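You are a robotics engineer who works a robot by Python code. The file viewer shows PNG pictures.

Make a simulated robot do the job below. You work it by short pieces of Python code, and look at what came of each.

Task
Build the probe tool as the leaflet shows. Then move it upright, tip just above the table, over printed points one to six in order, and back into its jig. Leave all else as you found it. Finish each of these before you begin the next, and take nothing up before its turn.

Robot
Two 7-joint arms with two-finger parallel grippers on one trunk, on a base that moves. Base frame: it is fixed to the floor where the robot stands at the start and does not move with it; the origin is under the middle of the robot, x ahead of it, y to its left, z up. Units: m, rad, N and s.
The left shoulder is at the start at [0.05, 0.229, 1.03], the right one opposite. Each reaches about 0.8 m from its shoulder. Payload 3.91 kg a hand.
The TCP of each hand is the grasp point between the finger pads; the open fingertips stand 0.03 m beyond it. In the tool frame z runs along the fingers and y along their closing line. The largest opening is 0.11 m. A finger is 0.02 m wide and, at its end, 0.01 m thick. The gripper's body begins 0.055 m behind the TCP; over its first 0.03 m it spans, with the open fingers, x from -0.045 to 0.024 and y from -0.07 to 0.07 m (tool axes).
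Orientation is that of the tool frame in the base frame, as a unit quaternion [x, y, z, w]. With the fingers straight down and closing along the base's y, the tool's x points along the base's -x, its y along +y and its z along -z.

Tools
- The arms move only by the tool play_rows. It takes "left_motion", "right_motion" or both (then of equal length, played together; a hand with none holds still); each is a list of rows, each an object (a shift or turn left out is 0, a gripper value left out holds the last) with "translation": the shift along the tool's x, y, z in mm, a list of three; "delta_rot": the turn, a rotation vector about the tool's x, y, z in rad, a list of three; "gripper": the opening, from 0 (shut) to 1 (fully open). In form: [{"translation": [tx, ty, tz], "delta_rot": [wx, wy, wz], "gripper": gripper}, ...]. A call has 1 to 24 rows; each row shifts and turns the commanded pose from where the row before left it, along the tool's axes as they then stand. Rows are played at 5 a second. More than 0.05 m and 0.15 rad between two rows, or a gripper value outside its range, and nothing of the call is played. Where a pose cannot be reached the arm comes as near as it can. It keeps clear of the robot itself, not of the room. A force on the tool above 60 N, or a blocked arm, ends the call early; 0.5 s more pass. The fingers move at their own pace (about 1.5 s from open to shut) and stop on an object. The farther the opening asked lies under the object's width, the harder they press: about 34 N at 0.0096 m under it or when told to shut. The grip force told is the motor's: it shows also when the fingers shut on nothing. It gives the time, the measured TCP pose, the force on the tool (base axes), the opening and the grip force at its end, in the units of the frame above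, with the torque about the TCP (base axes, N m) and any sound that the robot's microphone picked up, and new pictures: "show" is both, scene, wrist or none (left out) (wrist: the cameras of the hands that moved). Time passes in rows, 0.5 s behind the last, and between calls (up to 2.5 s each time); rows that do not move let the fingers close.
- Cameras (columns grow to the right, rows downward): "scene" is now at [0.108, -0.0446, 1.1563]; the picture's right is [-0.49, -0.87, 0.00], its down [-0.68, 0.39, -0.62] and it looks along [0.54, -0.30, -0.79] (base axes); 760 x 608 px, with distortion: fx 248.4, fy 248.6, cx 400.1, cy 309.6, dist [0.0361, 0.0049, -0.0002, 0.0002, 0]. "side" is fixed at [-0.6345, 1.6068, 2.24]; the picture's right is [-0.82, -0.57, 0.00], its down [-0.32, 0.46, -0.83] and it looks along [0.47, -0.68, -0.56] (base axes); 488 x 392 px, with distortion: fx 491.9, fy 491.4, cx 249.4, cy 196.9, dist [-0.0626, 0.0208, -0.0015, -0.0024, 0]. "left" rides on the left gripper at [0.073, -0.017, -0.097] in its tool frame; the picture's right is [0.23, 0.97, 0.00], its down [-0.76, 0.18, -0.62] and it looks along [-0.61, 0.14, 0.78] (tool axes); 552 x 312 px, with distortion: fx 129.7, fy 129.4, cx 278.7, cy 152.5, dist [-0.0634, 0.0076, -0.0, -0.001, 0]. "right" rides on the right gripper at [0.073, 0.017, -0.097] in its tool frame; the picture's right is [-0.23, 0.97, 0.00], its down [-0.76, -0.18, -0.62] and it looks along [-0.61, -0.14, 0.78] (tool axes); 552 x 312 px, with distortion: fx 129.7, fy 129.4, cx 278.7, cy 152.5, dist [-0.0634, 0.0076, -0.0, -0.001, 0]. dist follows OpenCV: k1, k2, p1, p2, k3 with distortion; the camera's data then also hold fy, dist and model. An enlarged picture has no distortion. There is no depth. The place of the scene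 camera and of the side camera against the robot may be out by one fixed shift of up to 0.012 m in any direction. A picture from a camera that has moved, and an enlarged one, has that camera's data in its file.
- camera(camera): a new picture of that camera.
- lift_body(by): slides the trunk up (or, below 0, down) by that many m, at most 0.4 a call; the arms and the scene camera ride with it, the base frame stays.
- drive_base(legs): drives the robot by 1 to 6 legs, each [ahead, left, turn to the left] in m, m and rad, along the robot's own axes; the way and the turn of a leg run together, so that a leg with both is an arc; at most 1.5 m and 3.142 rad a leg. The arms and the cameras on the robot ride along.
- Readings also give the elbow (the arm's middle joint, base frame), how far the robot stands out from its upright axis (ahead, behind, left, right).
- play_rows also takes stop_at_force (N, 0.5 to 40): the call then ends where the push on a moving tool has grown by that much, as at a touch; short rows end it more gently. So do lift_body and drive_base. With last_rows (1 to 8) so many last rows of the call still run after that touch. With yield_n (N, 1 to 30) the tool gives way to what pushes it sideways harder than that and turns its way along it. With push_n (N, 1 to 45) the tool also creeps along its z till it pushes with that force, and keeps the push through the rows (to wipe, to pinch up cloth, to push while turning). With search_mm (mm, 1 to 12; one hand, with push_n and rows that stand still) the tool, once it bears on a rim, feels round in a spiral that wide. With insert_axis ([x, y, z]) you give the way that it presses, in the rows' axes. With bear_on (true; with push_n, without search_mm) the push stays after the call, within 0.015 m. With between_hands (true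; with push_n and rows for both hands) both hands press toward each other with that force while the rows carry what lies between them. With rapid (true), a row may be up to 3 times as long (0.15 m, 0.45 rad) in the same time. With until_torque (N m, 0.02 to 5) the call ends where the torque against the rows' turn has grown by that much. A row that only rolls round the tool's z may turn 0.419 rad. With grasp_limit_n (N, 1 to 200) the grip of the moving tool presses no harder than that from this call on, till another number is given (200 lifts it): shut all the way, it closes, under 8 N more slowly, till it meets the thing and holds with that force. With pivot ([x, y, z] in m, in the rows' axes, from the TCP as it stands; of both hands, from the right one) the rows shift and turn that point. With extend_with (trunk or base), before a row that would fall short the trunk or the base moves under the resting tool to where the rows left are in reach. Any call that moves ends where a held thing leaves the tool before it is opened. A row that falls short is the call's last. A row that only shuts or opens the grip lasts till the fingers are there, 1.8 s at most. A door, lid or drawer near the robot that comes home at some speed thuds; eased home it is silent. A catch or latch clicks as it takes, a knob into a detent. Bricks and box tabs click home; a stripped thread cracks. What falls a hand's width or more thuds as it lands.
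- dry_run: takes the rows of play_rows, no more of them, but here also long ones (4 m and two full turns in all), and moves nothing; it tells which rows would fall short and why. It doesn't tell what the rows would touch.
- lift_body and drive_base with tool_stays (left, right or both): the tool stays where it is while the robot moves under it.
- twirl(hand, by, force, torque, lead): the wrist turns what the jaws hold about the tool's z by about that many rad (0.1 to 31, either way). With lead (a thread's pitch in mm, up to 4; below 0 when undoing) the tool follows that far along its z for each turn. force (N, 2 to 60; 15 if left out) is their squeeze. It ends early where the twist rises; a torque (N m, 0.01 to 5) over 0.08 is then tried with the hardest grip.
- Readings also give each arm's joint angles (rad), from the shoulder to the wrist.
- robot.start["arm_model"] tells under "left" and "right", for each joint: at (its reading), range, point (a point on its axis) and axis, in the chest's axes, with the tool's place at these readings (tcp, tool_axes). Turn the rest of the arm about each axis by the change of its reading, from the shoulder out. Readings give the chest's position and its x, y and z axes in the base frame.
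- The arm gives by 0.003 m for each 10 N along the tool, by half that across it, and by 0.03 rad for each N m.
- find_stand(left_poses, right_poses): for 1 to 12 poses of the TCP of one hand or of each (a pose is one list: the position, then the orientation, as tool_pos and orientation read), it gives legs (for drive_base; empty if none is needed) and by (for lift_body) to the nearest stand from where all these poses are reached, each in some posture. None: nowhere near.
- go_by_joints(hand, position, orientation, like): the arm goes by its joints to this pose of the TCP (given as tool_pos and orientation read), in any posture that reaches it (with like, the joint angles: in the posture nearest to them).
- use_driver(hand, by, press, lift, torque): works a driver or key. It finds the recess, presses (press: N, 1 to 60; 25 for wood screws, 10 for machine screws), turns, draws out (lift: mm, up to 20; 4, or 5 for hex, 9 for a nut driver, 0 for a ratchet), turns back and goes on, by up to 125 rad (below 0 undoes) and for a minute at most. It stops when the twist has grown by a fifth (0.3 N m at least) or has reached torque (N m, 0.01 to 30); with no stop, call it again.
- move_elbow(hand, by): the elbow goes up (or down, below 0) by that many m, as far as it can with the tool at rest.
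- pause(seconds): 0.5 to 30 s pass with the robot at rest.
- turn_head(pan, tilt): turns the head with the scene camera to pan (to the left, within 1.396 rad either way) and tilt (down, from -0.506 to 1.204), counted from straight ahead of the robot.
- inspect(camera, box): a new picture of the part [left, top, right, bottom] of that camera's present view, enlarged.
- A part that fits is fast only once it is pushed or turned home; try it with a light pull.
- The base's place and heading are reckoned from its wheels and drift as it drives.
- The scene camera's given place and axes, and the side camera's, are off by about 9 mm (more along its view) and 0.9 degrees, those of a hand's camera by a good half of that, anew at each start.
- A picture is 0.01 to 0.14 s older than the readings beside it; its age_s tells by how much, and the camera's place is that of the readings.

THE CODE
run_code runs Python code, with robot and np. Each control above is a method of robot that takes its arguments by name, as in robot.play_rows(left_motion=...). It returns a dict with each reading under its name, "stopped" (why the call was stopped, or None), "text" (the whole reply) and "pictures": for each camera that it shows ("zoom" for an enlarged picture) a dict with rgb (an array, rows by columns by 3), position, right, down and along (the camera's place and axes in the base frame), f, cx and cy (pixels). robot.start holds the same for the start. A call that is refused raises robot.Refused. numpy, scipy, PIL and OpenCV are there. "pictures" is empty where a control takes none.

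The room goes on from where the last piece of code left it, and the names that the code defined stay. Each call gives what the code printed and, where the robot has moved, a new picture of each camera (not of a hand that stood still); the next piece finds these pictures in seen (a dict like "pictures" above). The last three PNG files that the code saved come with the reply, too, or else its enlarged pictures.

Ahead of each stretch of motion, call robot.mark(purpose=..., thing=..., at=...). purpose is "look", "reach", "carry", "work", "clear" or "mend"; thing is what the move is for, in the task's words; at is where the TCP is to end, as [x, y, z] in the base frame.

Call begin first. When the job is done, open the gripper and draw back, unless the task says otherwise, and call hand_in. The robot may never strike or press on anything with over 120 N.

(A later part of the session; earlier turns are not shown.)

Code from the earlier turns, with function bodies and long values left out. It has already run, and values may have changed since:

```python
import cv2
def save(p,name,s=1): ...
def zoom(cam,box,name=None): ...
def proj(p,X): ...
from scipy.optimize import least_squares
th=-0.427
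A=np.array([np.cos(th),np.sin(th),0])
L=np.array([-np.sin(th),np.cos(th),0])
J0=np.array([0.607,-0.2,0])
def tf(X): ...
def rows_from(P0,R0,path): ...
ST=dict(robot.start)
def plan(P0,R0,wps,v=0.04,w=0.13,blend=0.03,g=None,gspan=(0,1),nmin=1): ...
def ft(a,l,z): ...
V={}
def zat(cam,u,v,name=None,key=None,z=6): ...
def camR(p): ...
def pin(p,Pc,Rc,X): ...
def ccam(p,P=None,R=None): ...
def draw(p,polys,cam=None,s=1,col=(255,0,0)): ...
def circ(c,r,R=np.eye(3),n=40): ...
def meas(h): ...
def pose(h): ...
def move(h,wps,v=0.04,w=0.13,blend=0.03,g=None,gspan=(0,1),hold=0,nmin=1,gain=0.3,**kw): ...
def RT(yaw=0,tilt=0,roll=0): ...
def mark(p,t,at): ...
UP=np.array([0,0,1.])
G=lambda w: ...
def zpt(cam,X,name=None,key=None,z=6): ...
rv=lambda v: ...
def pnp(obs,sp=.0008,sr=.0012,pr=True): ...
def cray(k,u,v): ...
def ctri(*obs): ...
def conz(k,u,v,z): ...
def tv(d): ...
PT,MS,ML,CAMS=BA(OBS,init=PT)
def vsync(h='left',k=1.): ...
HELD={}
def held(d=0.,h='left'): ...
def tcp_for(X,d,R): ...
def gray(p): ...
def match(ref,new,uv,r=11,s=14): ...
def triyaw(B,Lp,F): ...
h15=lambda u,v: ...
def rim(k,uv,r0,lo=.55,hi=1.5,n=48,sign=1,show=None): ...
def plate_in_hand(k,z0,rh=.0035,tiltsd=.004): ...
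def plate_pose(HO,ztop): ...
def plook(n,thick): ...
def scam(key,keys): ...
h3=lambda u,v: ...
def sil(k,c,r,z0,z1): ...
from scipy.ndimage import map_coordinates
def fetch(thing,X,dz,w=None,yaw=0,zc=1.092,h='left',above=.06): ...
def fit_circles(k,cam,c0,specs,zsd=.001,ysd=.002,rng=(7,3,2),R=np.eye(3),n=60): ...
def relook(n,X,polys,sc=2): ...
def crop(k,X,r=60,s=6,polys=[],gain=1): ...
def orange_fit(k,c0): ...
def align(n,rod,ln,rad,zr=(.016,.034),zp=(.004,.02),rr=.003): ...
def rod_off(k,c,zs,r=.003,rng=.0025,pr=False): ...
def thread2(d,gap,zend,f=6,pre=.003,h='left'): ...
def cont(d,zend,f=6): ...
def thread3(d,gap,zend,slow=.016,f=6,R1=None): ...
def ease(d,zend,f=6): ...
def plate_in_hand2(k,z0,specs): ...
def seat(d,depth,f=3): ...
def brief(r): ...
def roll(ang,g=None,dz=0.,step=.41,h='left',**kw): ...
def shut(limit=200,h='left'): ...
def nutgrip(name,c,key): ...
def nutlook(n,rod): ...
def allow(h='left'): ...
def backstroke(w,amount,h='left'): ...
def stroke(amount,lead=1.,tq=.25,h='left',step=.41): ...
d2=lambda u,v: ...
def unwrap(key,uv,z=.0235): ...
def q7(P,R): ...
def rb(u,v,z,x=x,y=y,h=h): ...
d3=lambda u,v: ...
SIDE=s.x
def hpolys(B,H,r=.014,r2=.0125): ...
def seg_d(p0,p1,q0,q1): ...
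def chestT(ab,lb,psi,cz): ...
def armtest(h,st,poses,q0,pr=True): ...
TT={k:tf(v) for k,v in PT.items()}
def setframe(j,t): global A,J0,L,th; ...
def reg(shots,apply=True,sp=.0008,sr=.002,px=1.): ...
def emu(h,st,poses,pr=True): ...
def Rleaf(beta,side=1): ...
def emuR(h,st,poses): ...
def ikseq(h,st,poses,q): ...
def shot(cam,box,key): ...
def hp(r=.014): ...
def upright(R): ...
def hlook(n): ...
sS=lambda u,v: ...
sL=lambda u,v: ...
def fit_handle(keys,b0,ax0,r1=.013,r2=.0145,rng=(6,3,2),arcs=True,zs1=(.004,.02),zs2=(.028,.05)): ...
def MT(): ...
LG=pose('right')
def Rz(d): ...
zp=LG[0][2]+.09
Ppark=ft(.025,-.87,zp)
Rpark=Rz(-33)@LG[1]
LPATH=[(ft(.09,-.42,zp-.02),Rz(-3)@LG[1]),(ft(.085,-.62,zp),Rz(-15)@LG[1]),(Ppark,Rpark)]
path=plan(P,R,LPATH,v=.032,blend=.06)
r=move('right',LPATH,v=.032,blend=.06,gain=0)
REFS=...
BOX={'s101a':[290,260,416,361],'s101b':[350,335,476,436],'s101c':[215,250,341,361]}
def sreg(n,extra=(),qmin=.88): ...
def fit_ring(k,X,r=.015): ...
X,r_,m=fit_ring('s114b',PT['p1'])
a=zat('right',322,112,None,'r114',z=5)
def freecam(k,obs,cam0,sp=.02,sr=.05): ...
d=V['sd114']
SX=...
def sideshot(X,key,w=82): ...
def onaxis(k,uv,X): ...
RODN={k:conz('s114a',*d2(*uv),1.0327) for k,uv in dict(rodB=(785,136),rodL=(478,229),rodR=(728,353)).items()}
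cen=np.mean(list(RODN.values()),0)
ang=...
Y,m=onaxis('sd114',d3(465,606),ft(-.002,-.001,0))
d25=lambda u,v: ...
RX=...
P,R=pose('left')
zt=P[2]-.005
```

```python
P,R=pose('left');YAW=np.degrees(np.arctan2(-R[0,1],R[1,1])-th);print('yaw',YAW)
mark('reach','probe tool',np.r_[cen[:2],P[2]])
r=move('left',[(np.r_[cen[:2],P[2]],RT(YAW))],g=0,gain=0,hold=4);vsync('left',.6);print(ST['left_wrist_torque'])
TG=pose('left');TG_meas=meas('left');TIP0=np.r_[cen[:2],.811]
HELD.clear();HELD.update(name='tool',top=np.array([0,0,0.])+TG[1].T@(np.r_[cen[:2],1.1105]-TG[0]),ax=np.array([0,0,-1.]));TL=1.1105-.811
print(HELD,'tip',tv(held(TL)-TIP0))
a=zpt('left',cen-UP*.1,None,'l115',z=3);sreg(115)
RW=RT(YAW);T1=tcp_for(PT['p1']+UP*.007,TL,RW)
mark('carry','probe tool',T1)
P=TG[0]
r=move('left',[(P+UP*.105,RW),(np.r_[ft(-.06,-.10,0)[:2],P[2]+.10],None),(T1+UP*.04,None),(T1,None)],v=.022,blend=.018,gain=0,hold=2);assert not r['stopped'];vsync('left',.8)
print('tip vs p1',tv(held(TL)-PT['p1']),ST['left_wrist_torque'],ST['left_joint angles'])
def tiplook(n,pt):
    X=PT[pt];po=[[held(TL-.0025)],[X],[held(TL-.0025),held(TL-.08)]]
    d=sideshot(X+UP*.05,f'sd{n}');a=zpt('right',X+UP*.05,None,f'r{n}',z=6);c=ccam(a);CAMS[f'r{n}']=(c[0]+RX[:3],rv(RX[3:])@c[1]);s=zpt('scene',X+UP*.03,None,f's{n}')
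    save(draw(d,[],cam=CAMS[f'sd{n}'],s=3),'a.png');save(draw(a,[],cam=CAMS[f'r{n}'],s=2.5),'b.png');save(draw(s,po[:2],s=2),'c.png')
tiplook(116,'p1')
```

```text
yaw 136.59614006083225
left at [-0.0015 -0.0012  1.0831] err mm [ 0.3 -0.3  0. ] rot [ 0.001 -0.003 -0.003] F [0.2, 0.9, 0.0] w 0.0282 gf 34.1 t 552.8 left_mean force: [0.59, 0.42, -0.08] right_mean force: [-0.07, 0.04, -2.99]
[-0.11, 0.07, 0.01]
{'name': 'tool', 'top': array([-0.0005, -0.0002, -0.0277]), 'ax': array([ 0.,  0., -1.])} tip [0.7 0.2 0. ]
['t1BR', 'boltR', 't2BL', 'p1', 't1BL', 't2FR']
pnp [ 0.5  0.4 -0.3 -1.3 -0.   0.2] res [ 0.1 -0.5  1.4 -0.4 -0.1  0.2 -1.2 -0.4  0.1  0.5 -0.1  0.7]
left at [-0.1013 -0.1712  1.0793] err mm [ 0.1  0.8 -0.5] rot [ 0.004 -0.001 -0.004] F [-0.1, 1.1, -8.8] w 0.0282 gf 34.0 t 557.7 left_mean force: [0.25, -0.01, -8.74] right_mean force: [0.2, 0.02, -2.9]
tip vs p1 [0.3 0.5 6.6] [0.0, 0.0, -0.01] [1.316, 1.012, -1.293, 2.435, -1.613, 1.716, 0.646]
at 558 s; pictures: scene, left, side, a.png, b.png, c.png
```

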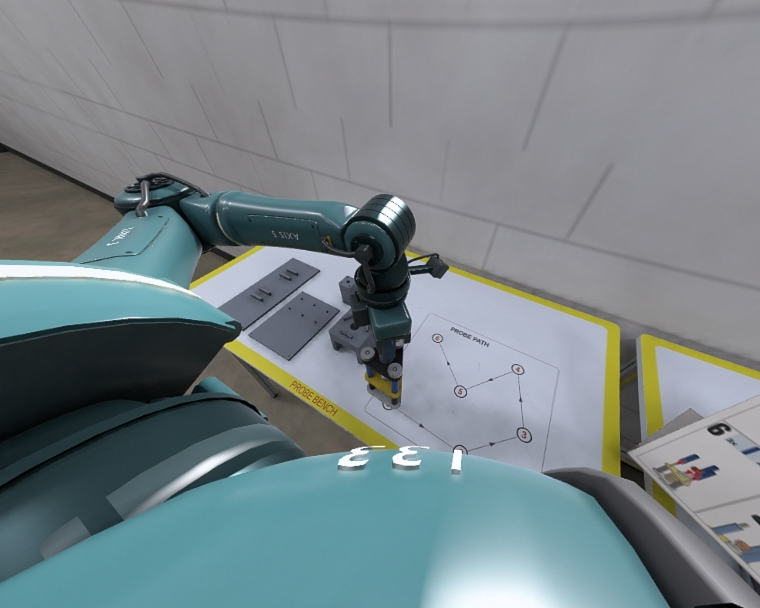

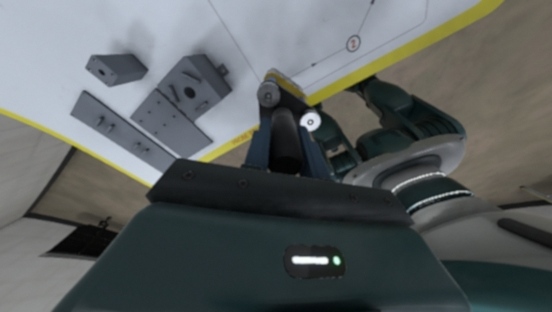

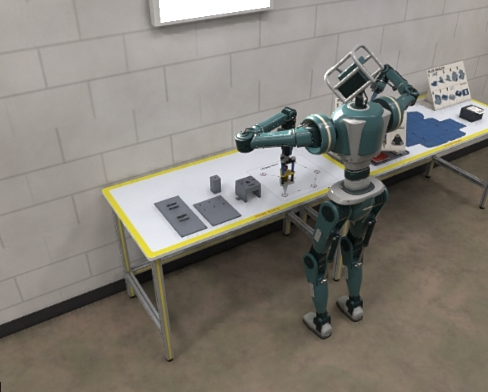

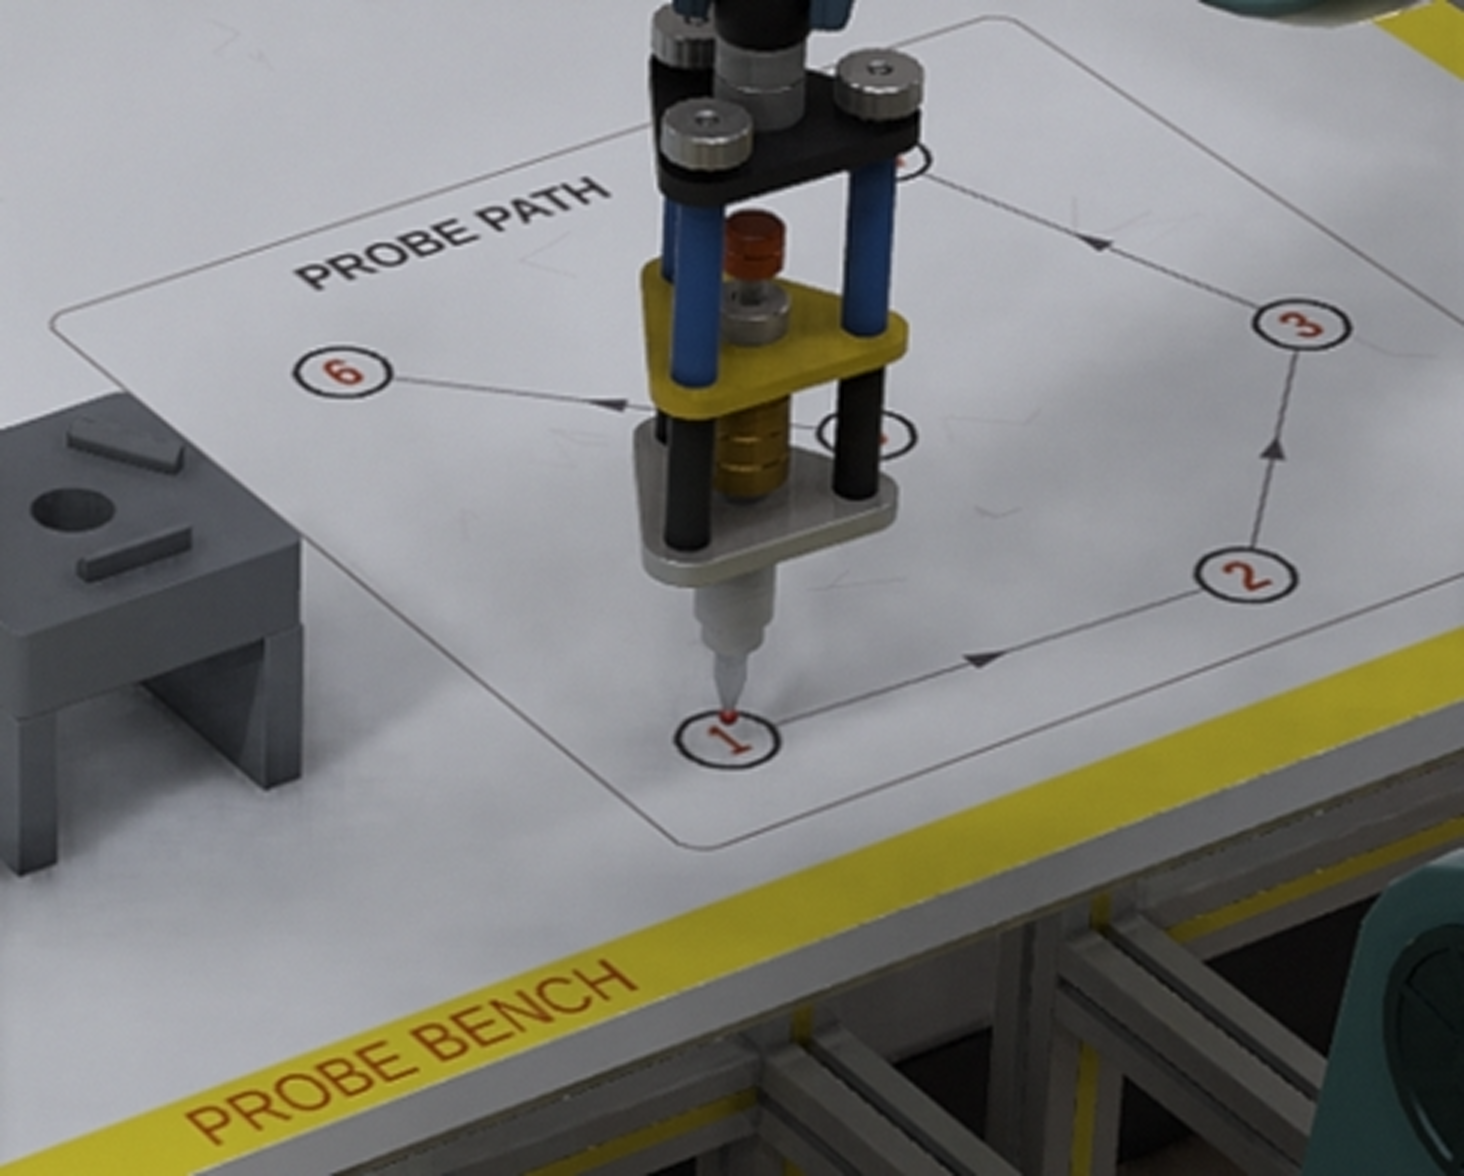

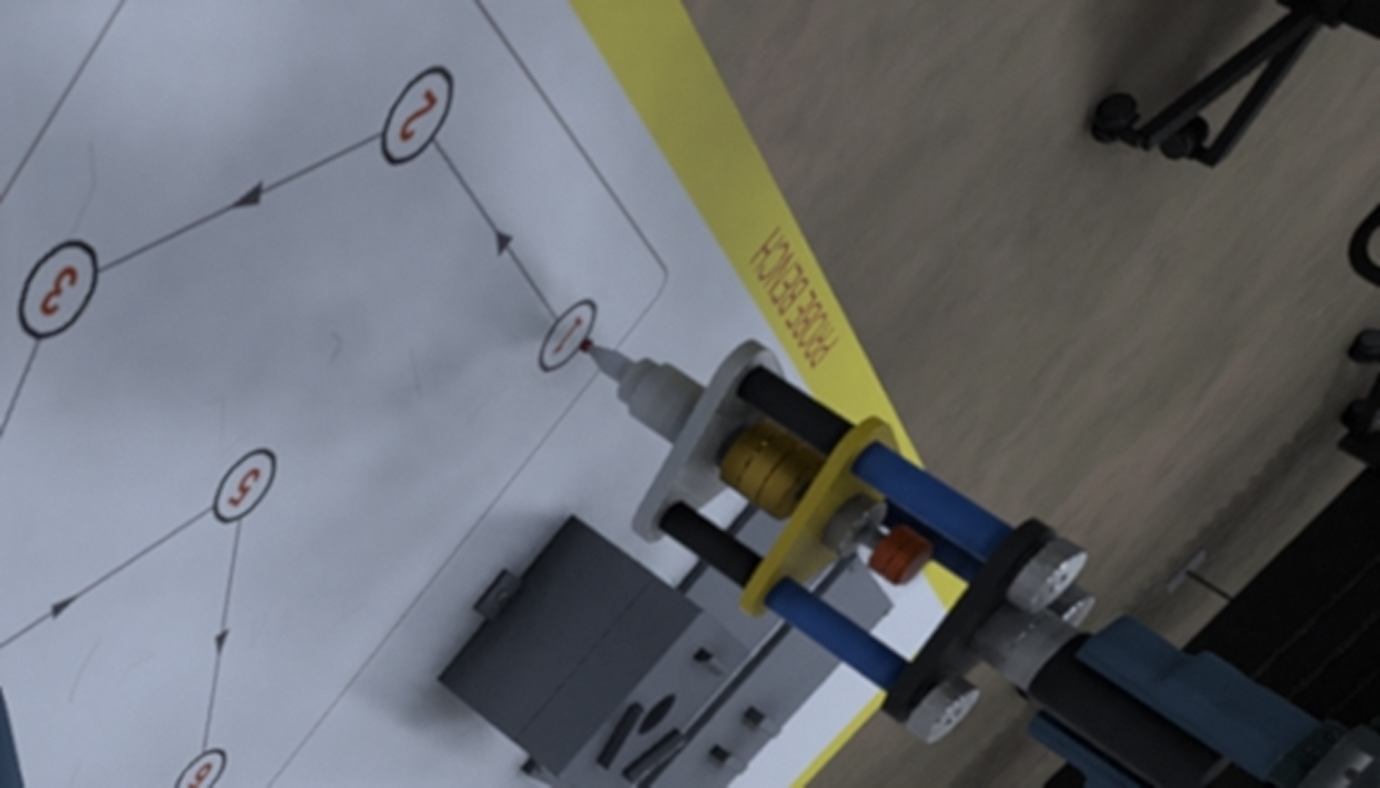

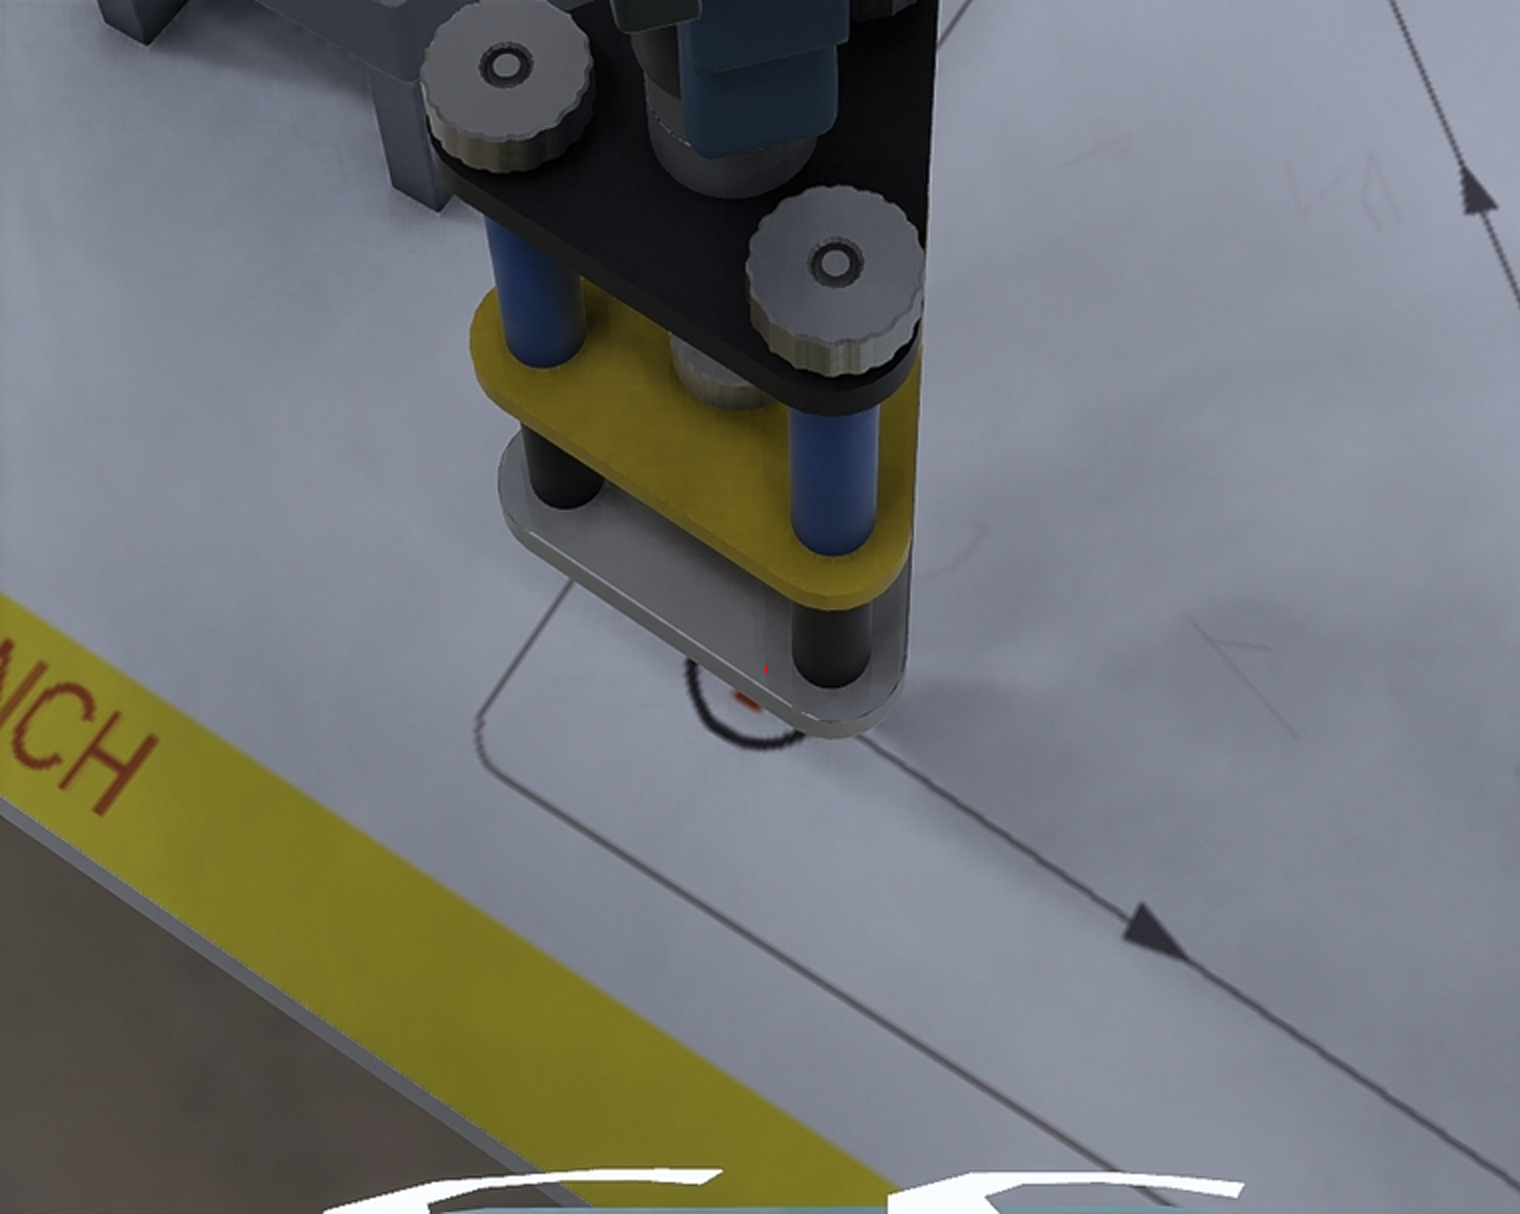

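```python
def localfix(k,obs):
    p=V[k];c=CAMS[k];X=np.array([PT[n] for n in obs]);uv=np.array(list(obs.values()))
    s=least_squares(lambda x:np.r_[(pin(p,c[0],rv(x)@c[1],X)-uv).ravel()/.4,x/.01],np.zeros(3),x_scale=.001);CAMS[k]=(c[0],rv(s.x)@c[1]);return (s.fun[:-3]*.4).round(1)
print(localfix('sd116',{'p1':d3(727,739),'p2':d3(1246,575),'p3':d3(1301,324),'p6':d3(342,372)}))
print(localfix('r116',{'p1':d25(567,335),'p2':d25(417,115),'p3':d25(58,289),'p5':d25(244,485)}))
X,e=ctri(('sd116',*d3(728,716)),('r116',*d25(586,346)));print('ball centre vs p1',tv(X-PT['p1']),e,'vs model',tv(X-held(TL-.0025)))
print(ST['chest position'],tf(meas('right')[0]),ST['right_force'])
```

```text
[ 0.3 -0.3 -0.3 -0.  -0.4  0.2  0.4  0.1]
[-0.1 -0.1  0.1  0.2  0.   0.1 -0.  -0.3]
ball centre vs p1 [-1.1  1.6  9.5] [0.45, 0.45] vs model [-1.3  1.1  0.4]
[0.0766, -0.3611, 1.2687] [ 0.0264 -0.869   1.1486] [-0.3, -0.5, -3.0]
at 558 s; pictures: none, as the robot has not moved
```

```python
P,R=pose('left');TIPT=R.T@(held(TL)-P+A*-.001+L*.0008+UP*.0003)
tip=lambda:pose('left')[0]+pose('left')[1]@TIPT
ims=[];imr=[]
for i in range(2,7):
    X=PT['p%d'%i];T=X+UP*.0065-RW@TIPT
    mark('work','probe tool over point %d'%i,T)
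    r=move('left',[(T,RW)],v=.02,gain=0,hold=2);assert not r['stopped'];vsync('left',.6)
    e=tv(tip()-X);print('  p%d'%i,'tip off',e,'tilt deg',np.degrees(np.arccos(-pose('left')[1][2,2])).round(2),ST['left_joint angles'])
    d=sideshot(X+UP*.02,f'sdp{i}');a=zpt('right',X+UP*.02,None,f'rp{i}',z=6);c=ccam(a);CAMS[f'rp{i}']=(c[0]+RX[:3],rv(RX[3:])@c[1]);s=zpt('scene',X+UP*.02,None,f'sp{i}')
    def cut(k,sc,w=150):
        cam=CAMS.get(k) or ccam(V[k]);u,v=((pin(V[k],*cam,X+UP*.012)[0]+.5)*sc).astype(int);im=np.pad(draw(V[k],[],cam=cam,s=sc),((w,w),(w,w),(0,0)));return im[v:v+2*w,u:u+2*w]
    ims.append(np.vstack([cut(f'sdp{i}',4),cut(f'rp{i}',4),cut(f'sp{i}',2)]))
    if np.hypot(*e[:2])>5 or not 3<e[2]<10 or ST['left_force'][2]>-6.5: print('check');break
save(np.hstack(ims),'a.png')
```

```text
left at [-0.1096 -0.3608  1.0786] err mm [ 1.   1.  -0.4] rot [ 0.005 -0.003 -0.004] F [0.5, 0.4, -8.6] w 0.0282 gf 34.2 t 560.6 left_mean force: [0.09, -0.41, -8.9] right_mean force: [-0.06, 0.27, -2.61]
  p2 tip off [0.7 1.1 6.2] tilt deg 0.17 [1.436, 0.269, -1.435, 2.138, -1.625, 1.728, 1.1]
left at [-0.0005 -0.4708  1.0788] err mm [-0.1  0.5 -0.2] rot [ 0.002 -0.001  0.003] F [-0.6, -1.1, -9.2] w 0.0282 gf 34.3 t 563.0 left_mean force: [0.15, 0.01, -8.18] right_mean force: [0.08, -0.37, -2.83]
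  p3 tip off [0.5 0.8 6.2] tilt deg 0.07 [1.487, -0.061, -1.454, 1.447, -1.669, 1.682, 0.747]
left at [ 0.1581 -0.4216  1.079 ] err mm [-1.1 -0.4  0. ] rot [ 0.002 -0.001  0.003] F [0.9, 0.9, -7.9] w 0.0282 gf 34.1 t 565.8 left_mean force: [0.18, 0.32, -8.71] right_mean force: [0.07, -0.31, -2.55]
  p4 tip off [-1.3 -0.2  6.3] tilt deg 0.03 [1.539, -0.141, -1.459, 0.759, -1.677, 1.628, 0.147]
left at [ 0.0199 -0.3104  1.0783] err mm [ 0.5  1.4 -0.7] rot [ 0.002 -0.001  0.003] F [0.2, -0.6, -8.1] w 0.0282 gf 34.4 t 568.5 left_mean force: [0.11, 0.32, -8.69] right_mean force: [0.28, -0.08, -2.77]
  p5 tip off [0.2 0.6 5.9] tilt deg 0.03 [1.473, 0.435, -1.435, 1.813, -1.634, 1.686, 0.62]
left at [ 0.1384 -0.1922  1.0794] err mm [-0.6 -0.1  0.4] rot [ 0.002  0.003 -0.004] F [0.0, 0.2, -8.6] w 0.0282 gf 34.3 t 571.9 left_mean force: [0.09, -0.17, -8.57] right_mean force: [0.13, 0.11, -2.7]
  p6 tip off [-0.9 -0.4  6.7] tilt deg 0.08 [1.492, 0.574, -1.421, 1.415, -1.651, 1.669, 0.077]
at 572 s; pictures: scene, left, side, a.png
```

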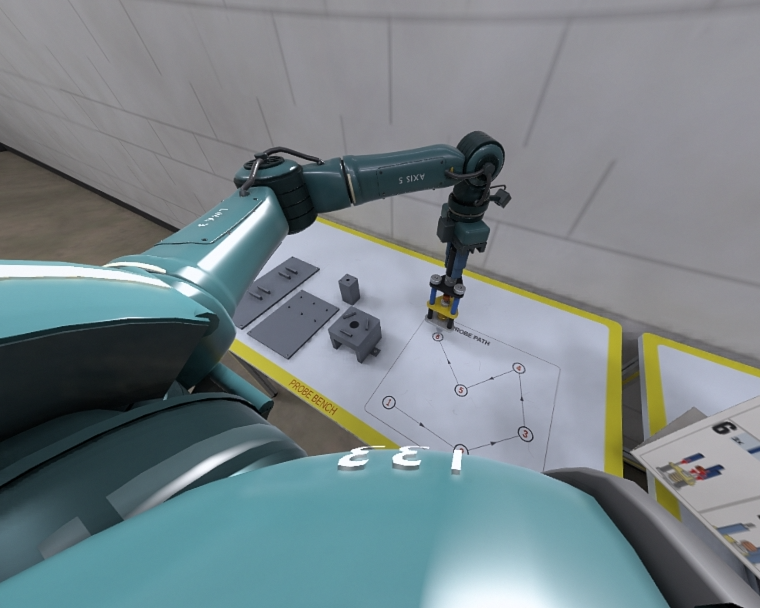

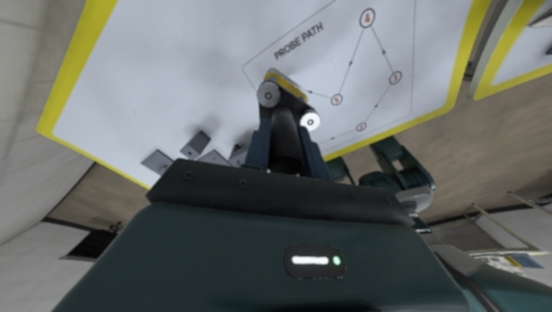

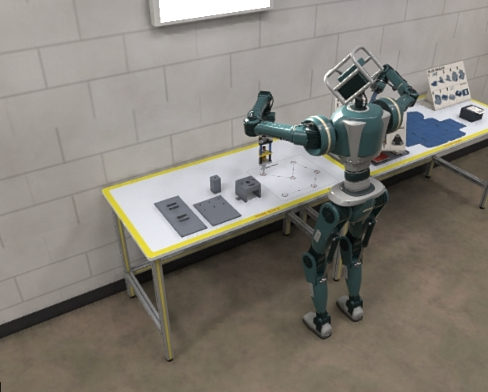

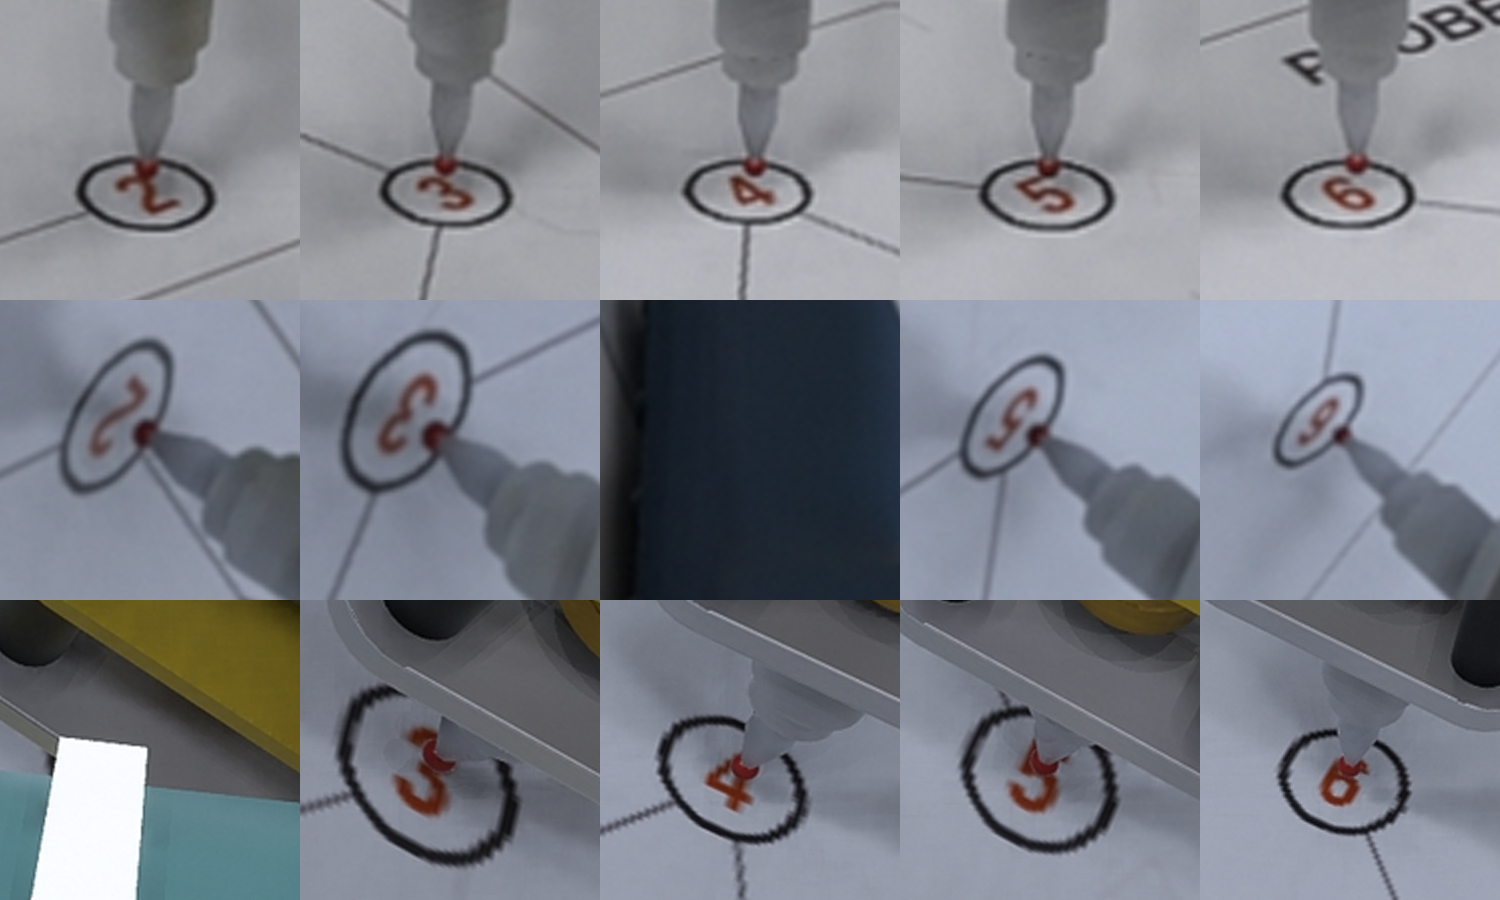

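```python
j=zpt('scene',ft(0,0,.885),None,'s118j');sreg(118,['s118j'])
C0=ft(-.002,-.001,.8845)
save(draw(j,[circ(C0,.012),[C0]],cam=CAMS['s118j'],s=3)[500:1400,650:1650],'a.png')
u,v=282,110
p0=V['l115'];P,R=pose('left');a=zpt('left',P+R@(TG[1].T@(cen-UP*.1-TG[0])),None,'l118',z=3)
save(np.vstack([cv2.resize(x['rgb'],None,fx=2,fy=2) for x in(p0,a)]),'b.png')
```

```text
['hBL', 't1BR', 't2BL', 'p1', 't1BL', 't2FL', 't2FR', 't1FR']
pnp [ 0.5  0.3 -0.6 -0.7  0.2 -0. ] res [ 1.1  0.4  0.1 -0.8  0.   0.1 -0.7 -1.   0.2  0.2 -0.4  0.4  0.1  0.4 -0.2  0.4]
at 572 s; pictures: a.png, b.png
```

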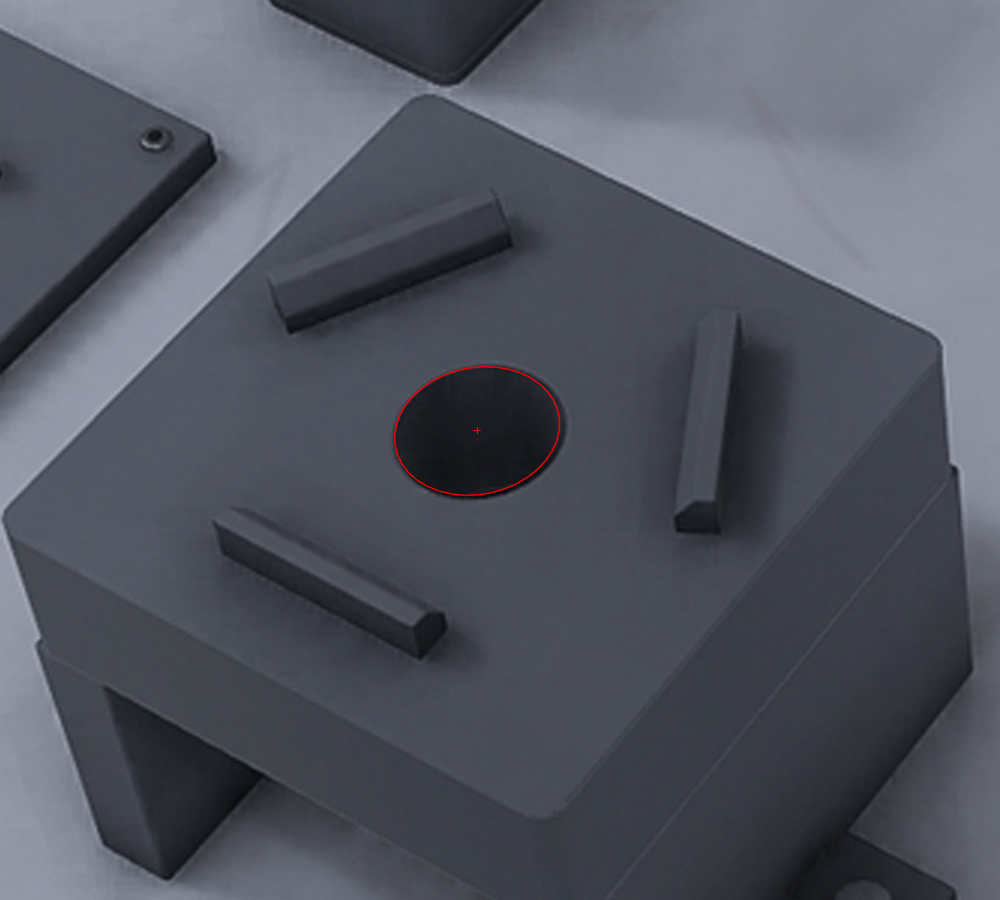

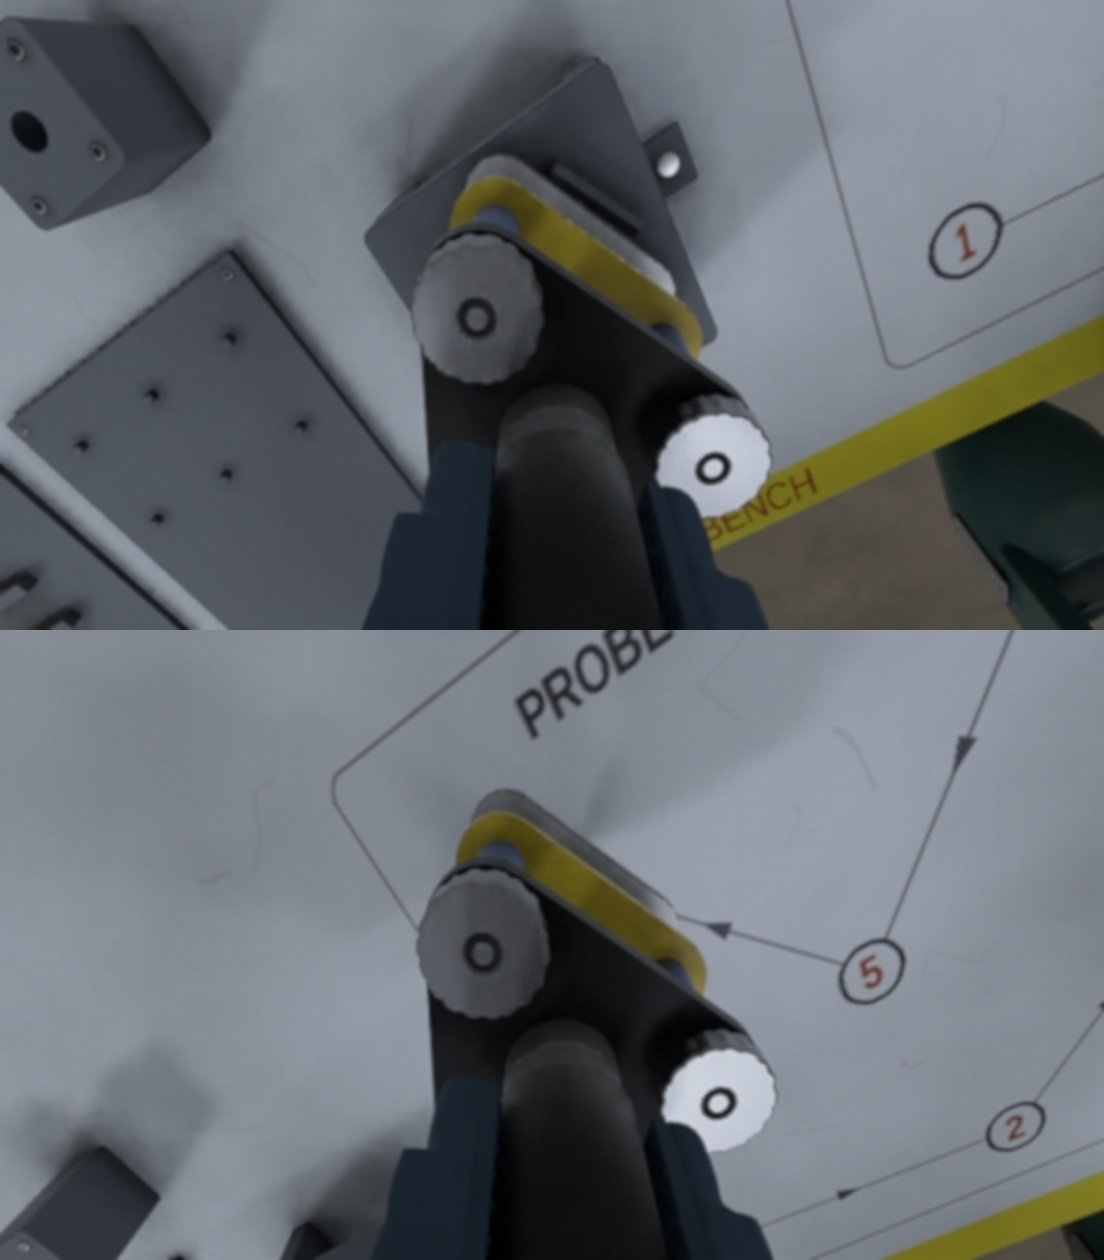

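```python
JC=conz('s118j',(479.5+650+.5)/3-.5,(431+500+.5)/3-.5,.8845);print(tf(JC))
RJ=RT(YAW+1.8);TJ=np.r_[JC[:2],.811]-RJ@TIPT;print(tf(TJ),tf(TG[0]))
mark('carry','probe tool into its jig',TJ)
P,R=pose('left');d=(P-TJ)*[1,1,0];d/=np.linalg.norm(d)
r=move('left',[(P+UP*.045-d*.02,None),(TJ+UP*.105+d*.10,RJ),(TJ+UP*.105,None),(TJ+UP*.044,None)],v=.022,blend=.016,gain=0,hold=1);assert not r['stopped'];vsync('left',.8)
print('tip vs hole',tv(tip()-JC))
def jlook(n):
    X=JC+UP*.02
    d=sideshot(X,f'sdj{n}');a=zpt('right',X,None,f'rj{n}',z=6);c=ccam(a);CAMS[f'rj{n}']=(c[0]+RX[:3],rv(RX[3:])@c[1]);s=zpt('scene',X+UP*.04,None,f'sj{n}');sreg(n,[f'sj{n}'])
    def cut(k,sc,w=380):
        cam=CAMS[k];u,v=((pin(V[k],*cam,JC+UP*.01)[0]+.5)*sc).astype(int);im=np.pad(draw(V[k],[],cam=cam,s=sc),((w,w),(w,w),(0,0)));print(k,'origin',u-w,v-w);return im[v:v+2*w,u:u+2*w]
    save(np.hstack([cut(f'sdj{n}',6),cut(f'rj{n}',7)]),'a.png');save(draw(s,[],cam=CAMS[f'sj{n}'],s=2),'b.png')
jlook(119)
```

```text
[-0.002  -0.0015  0.8845]
[-0.0007 -0.0027  1.0825] [-0.0015 -0.0014  1.0828]
left at [-0.0006 -0.0022  1.1254] err mm [ 0.1  0.5 -1.1] rot [-0.002  0.001  0.003] F [-0.1, -0.9, -8.4] w 0.0282 gf 34.4 t 575.9
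tip vs hole [ -0.7  -1.1 -30.1]
[]
pnp [0. 0. 0. 0. 0. 0.] res []
sdj119 origin 1086 871
rj119 origin 1421 685
at 576 s; pictures: scene, left, side, a.png, b.png
```

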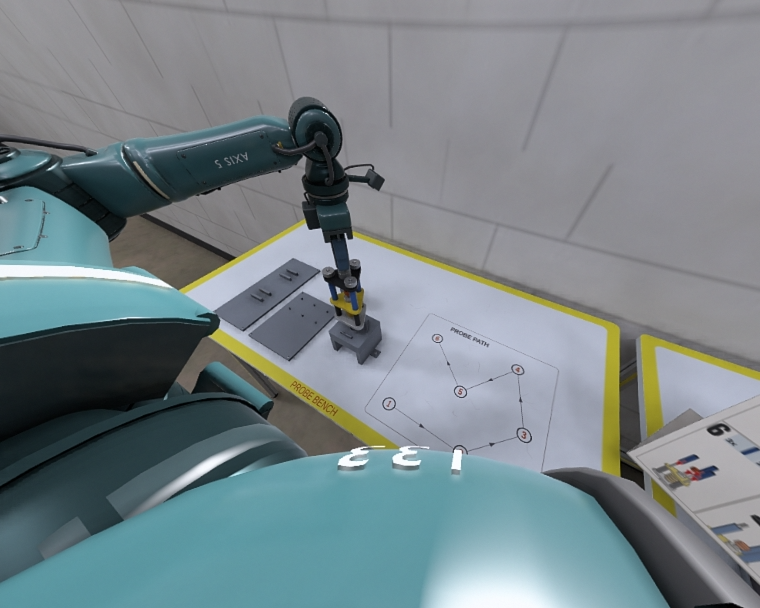

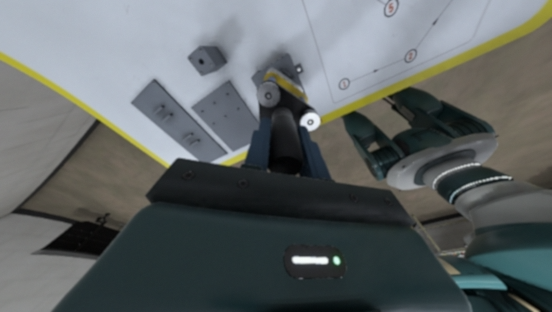

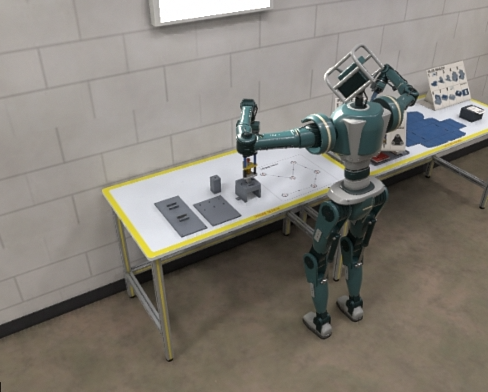

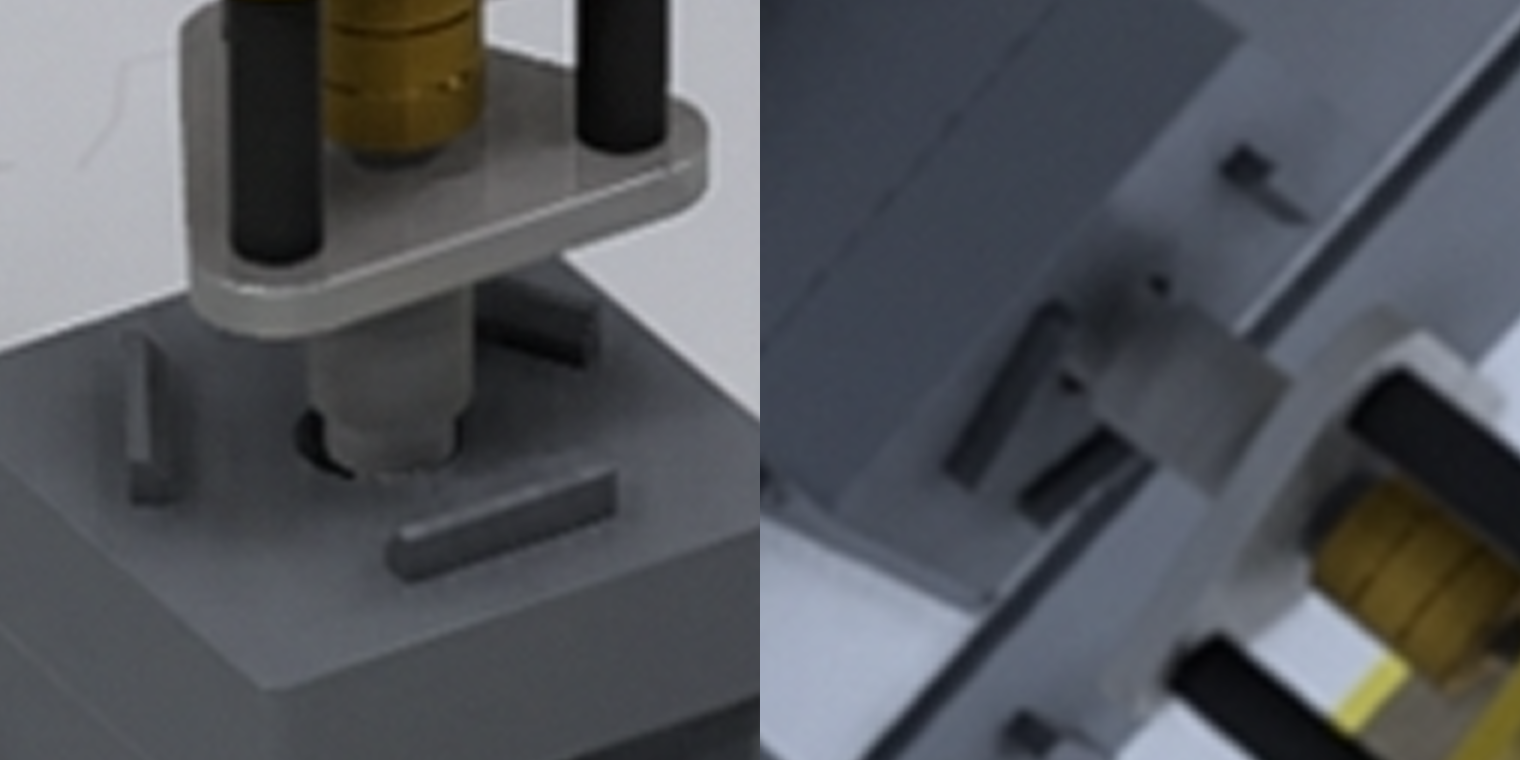

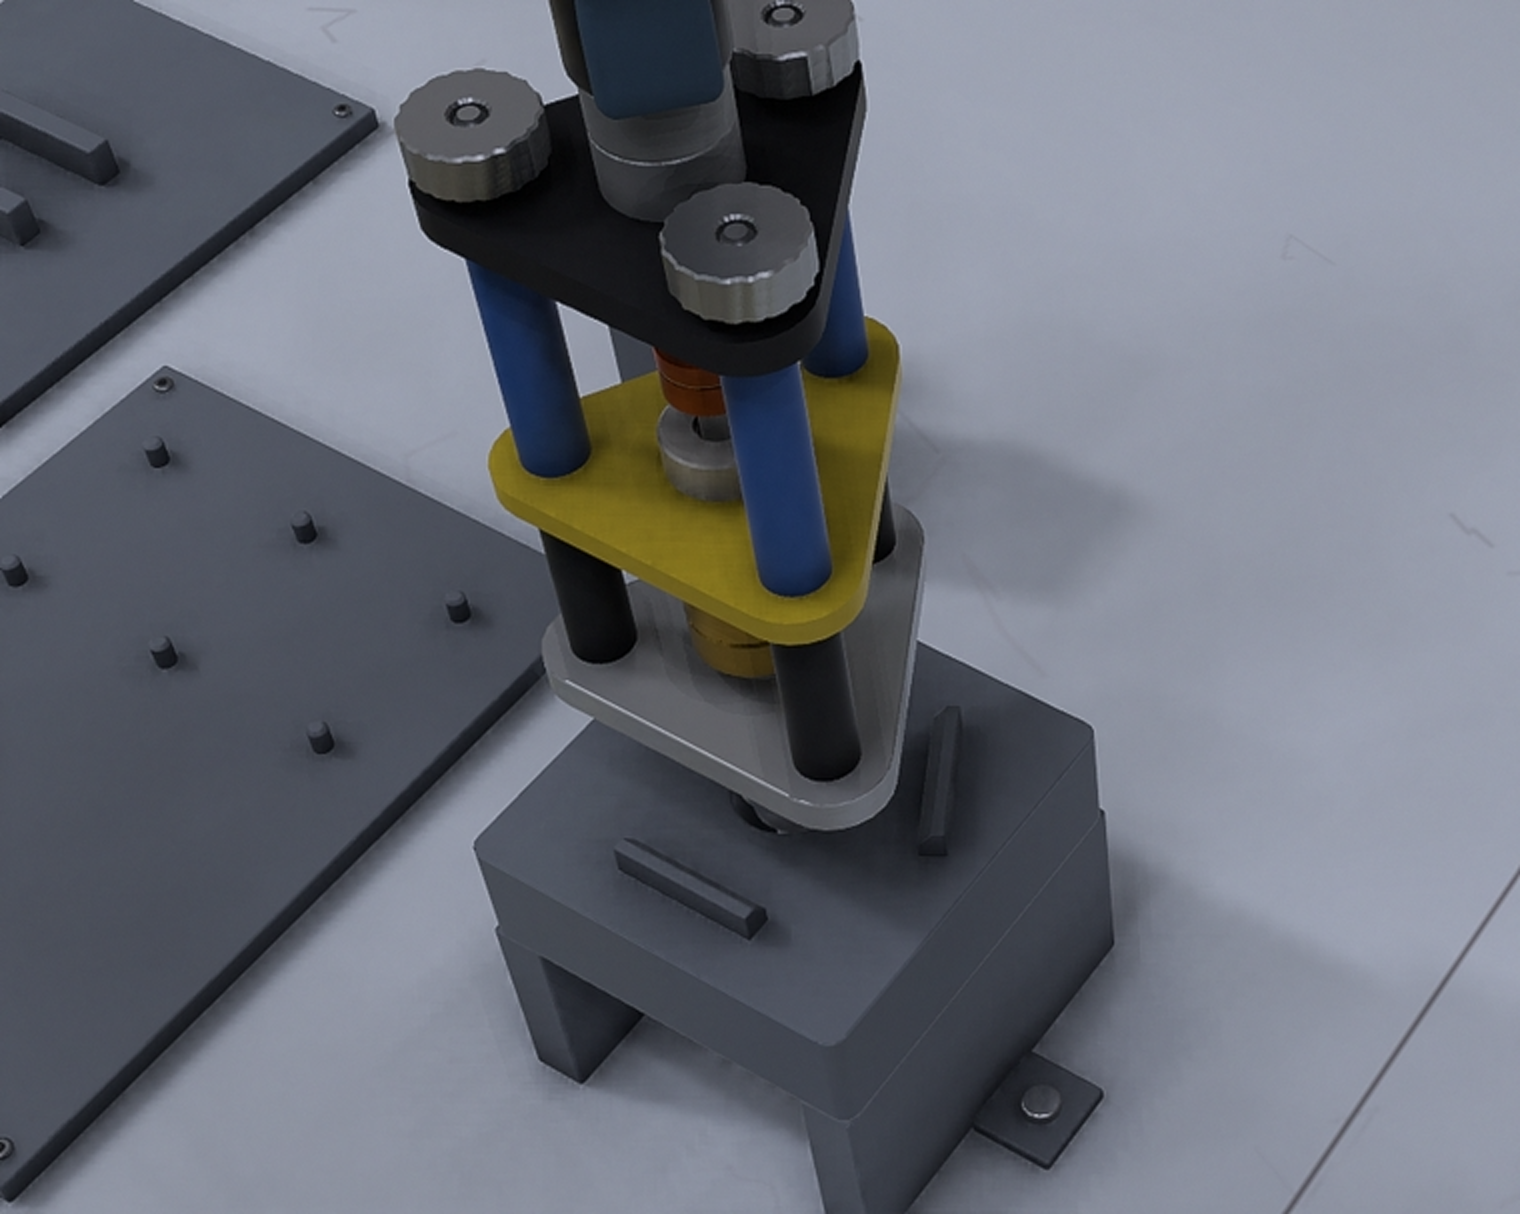

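```python
P,R=pose('left');dd=A*.0007+L*.0015
r=move('left',[(P+dd-UP*.004,None)],v=.002,gain=0,stop_at_force=4);vsync('left',.5);print('tip vs hole',tv(tip()-JC))
jlook(120)
```

```text
left at [ 0.0003 -0.0016  1.1231] err mm [ 0.7 -0.1  1.3] rot [ 0.003 -0.001 -0.   ] F [0.6, -0.1, -9.2] w 0.0282 gf 33.6 t 576.9
tip vs hole [  0.1   0.3 -33.6]
[]
pnp [0. 0. 0. 0. 0. 0.] res []
sdj120 origin 1086 871
rj120 origin 1421 685
at 577 s; pictures: scene, left, side, a.png, b.png
```

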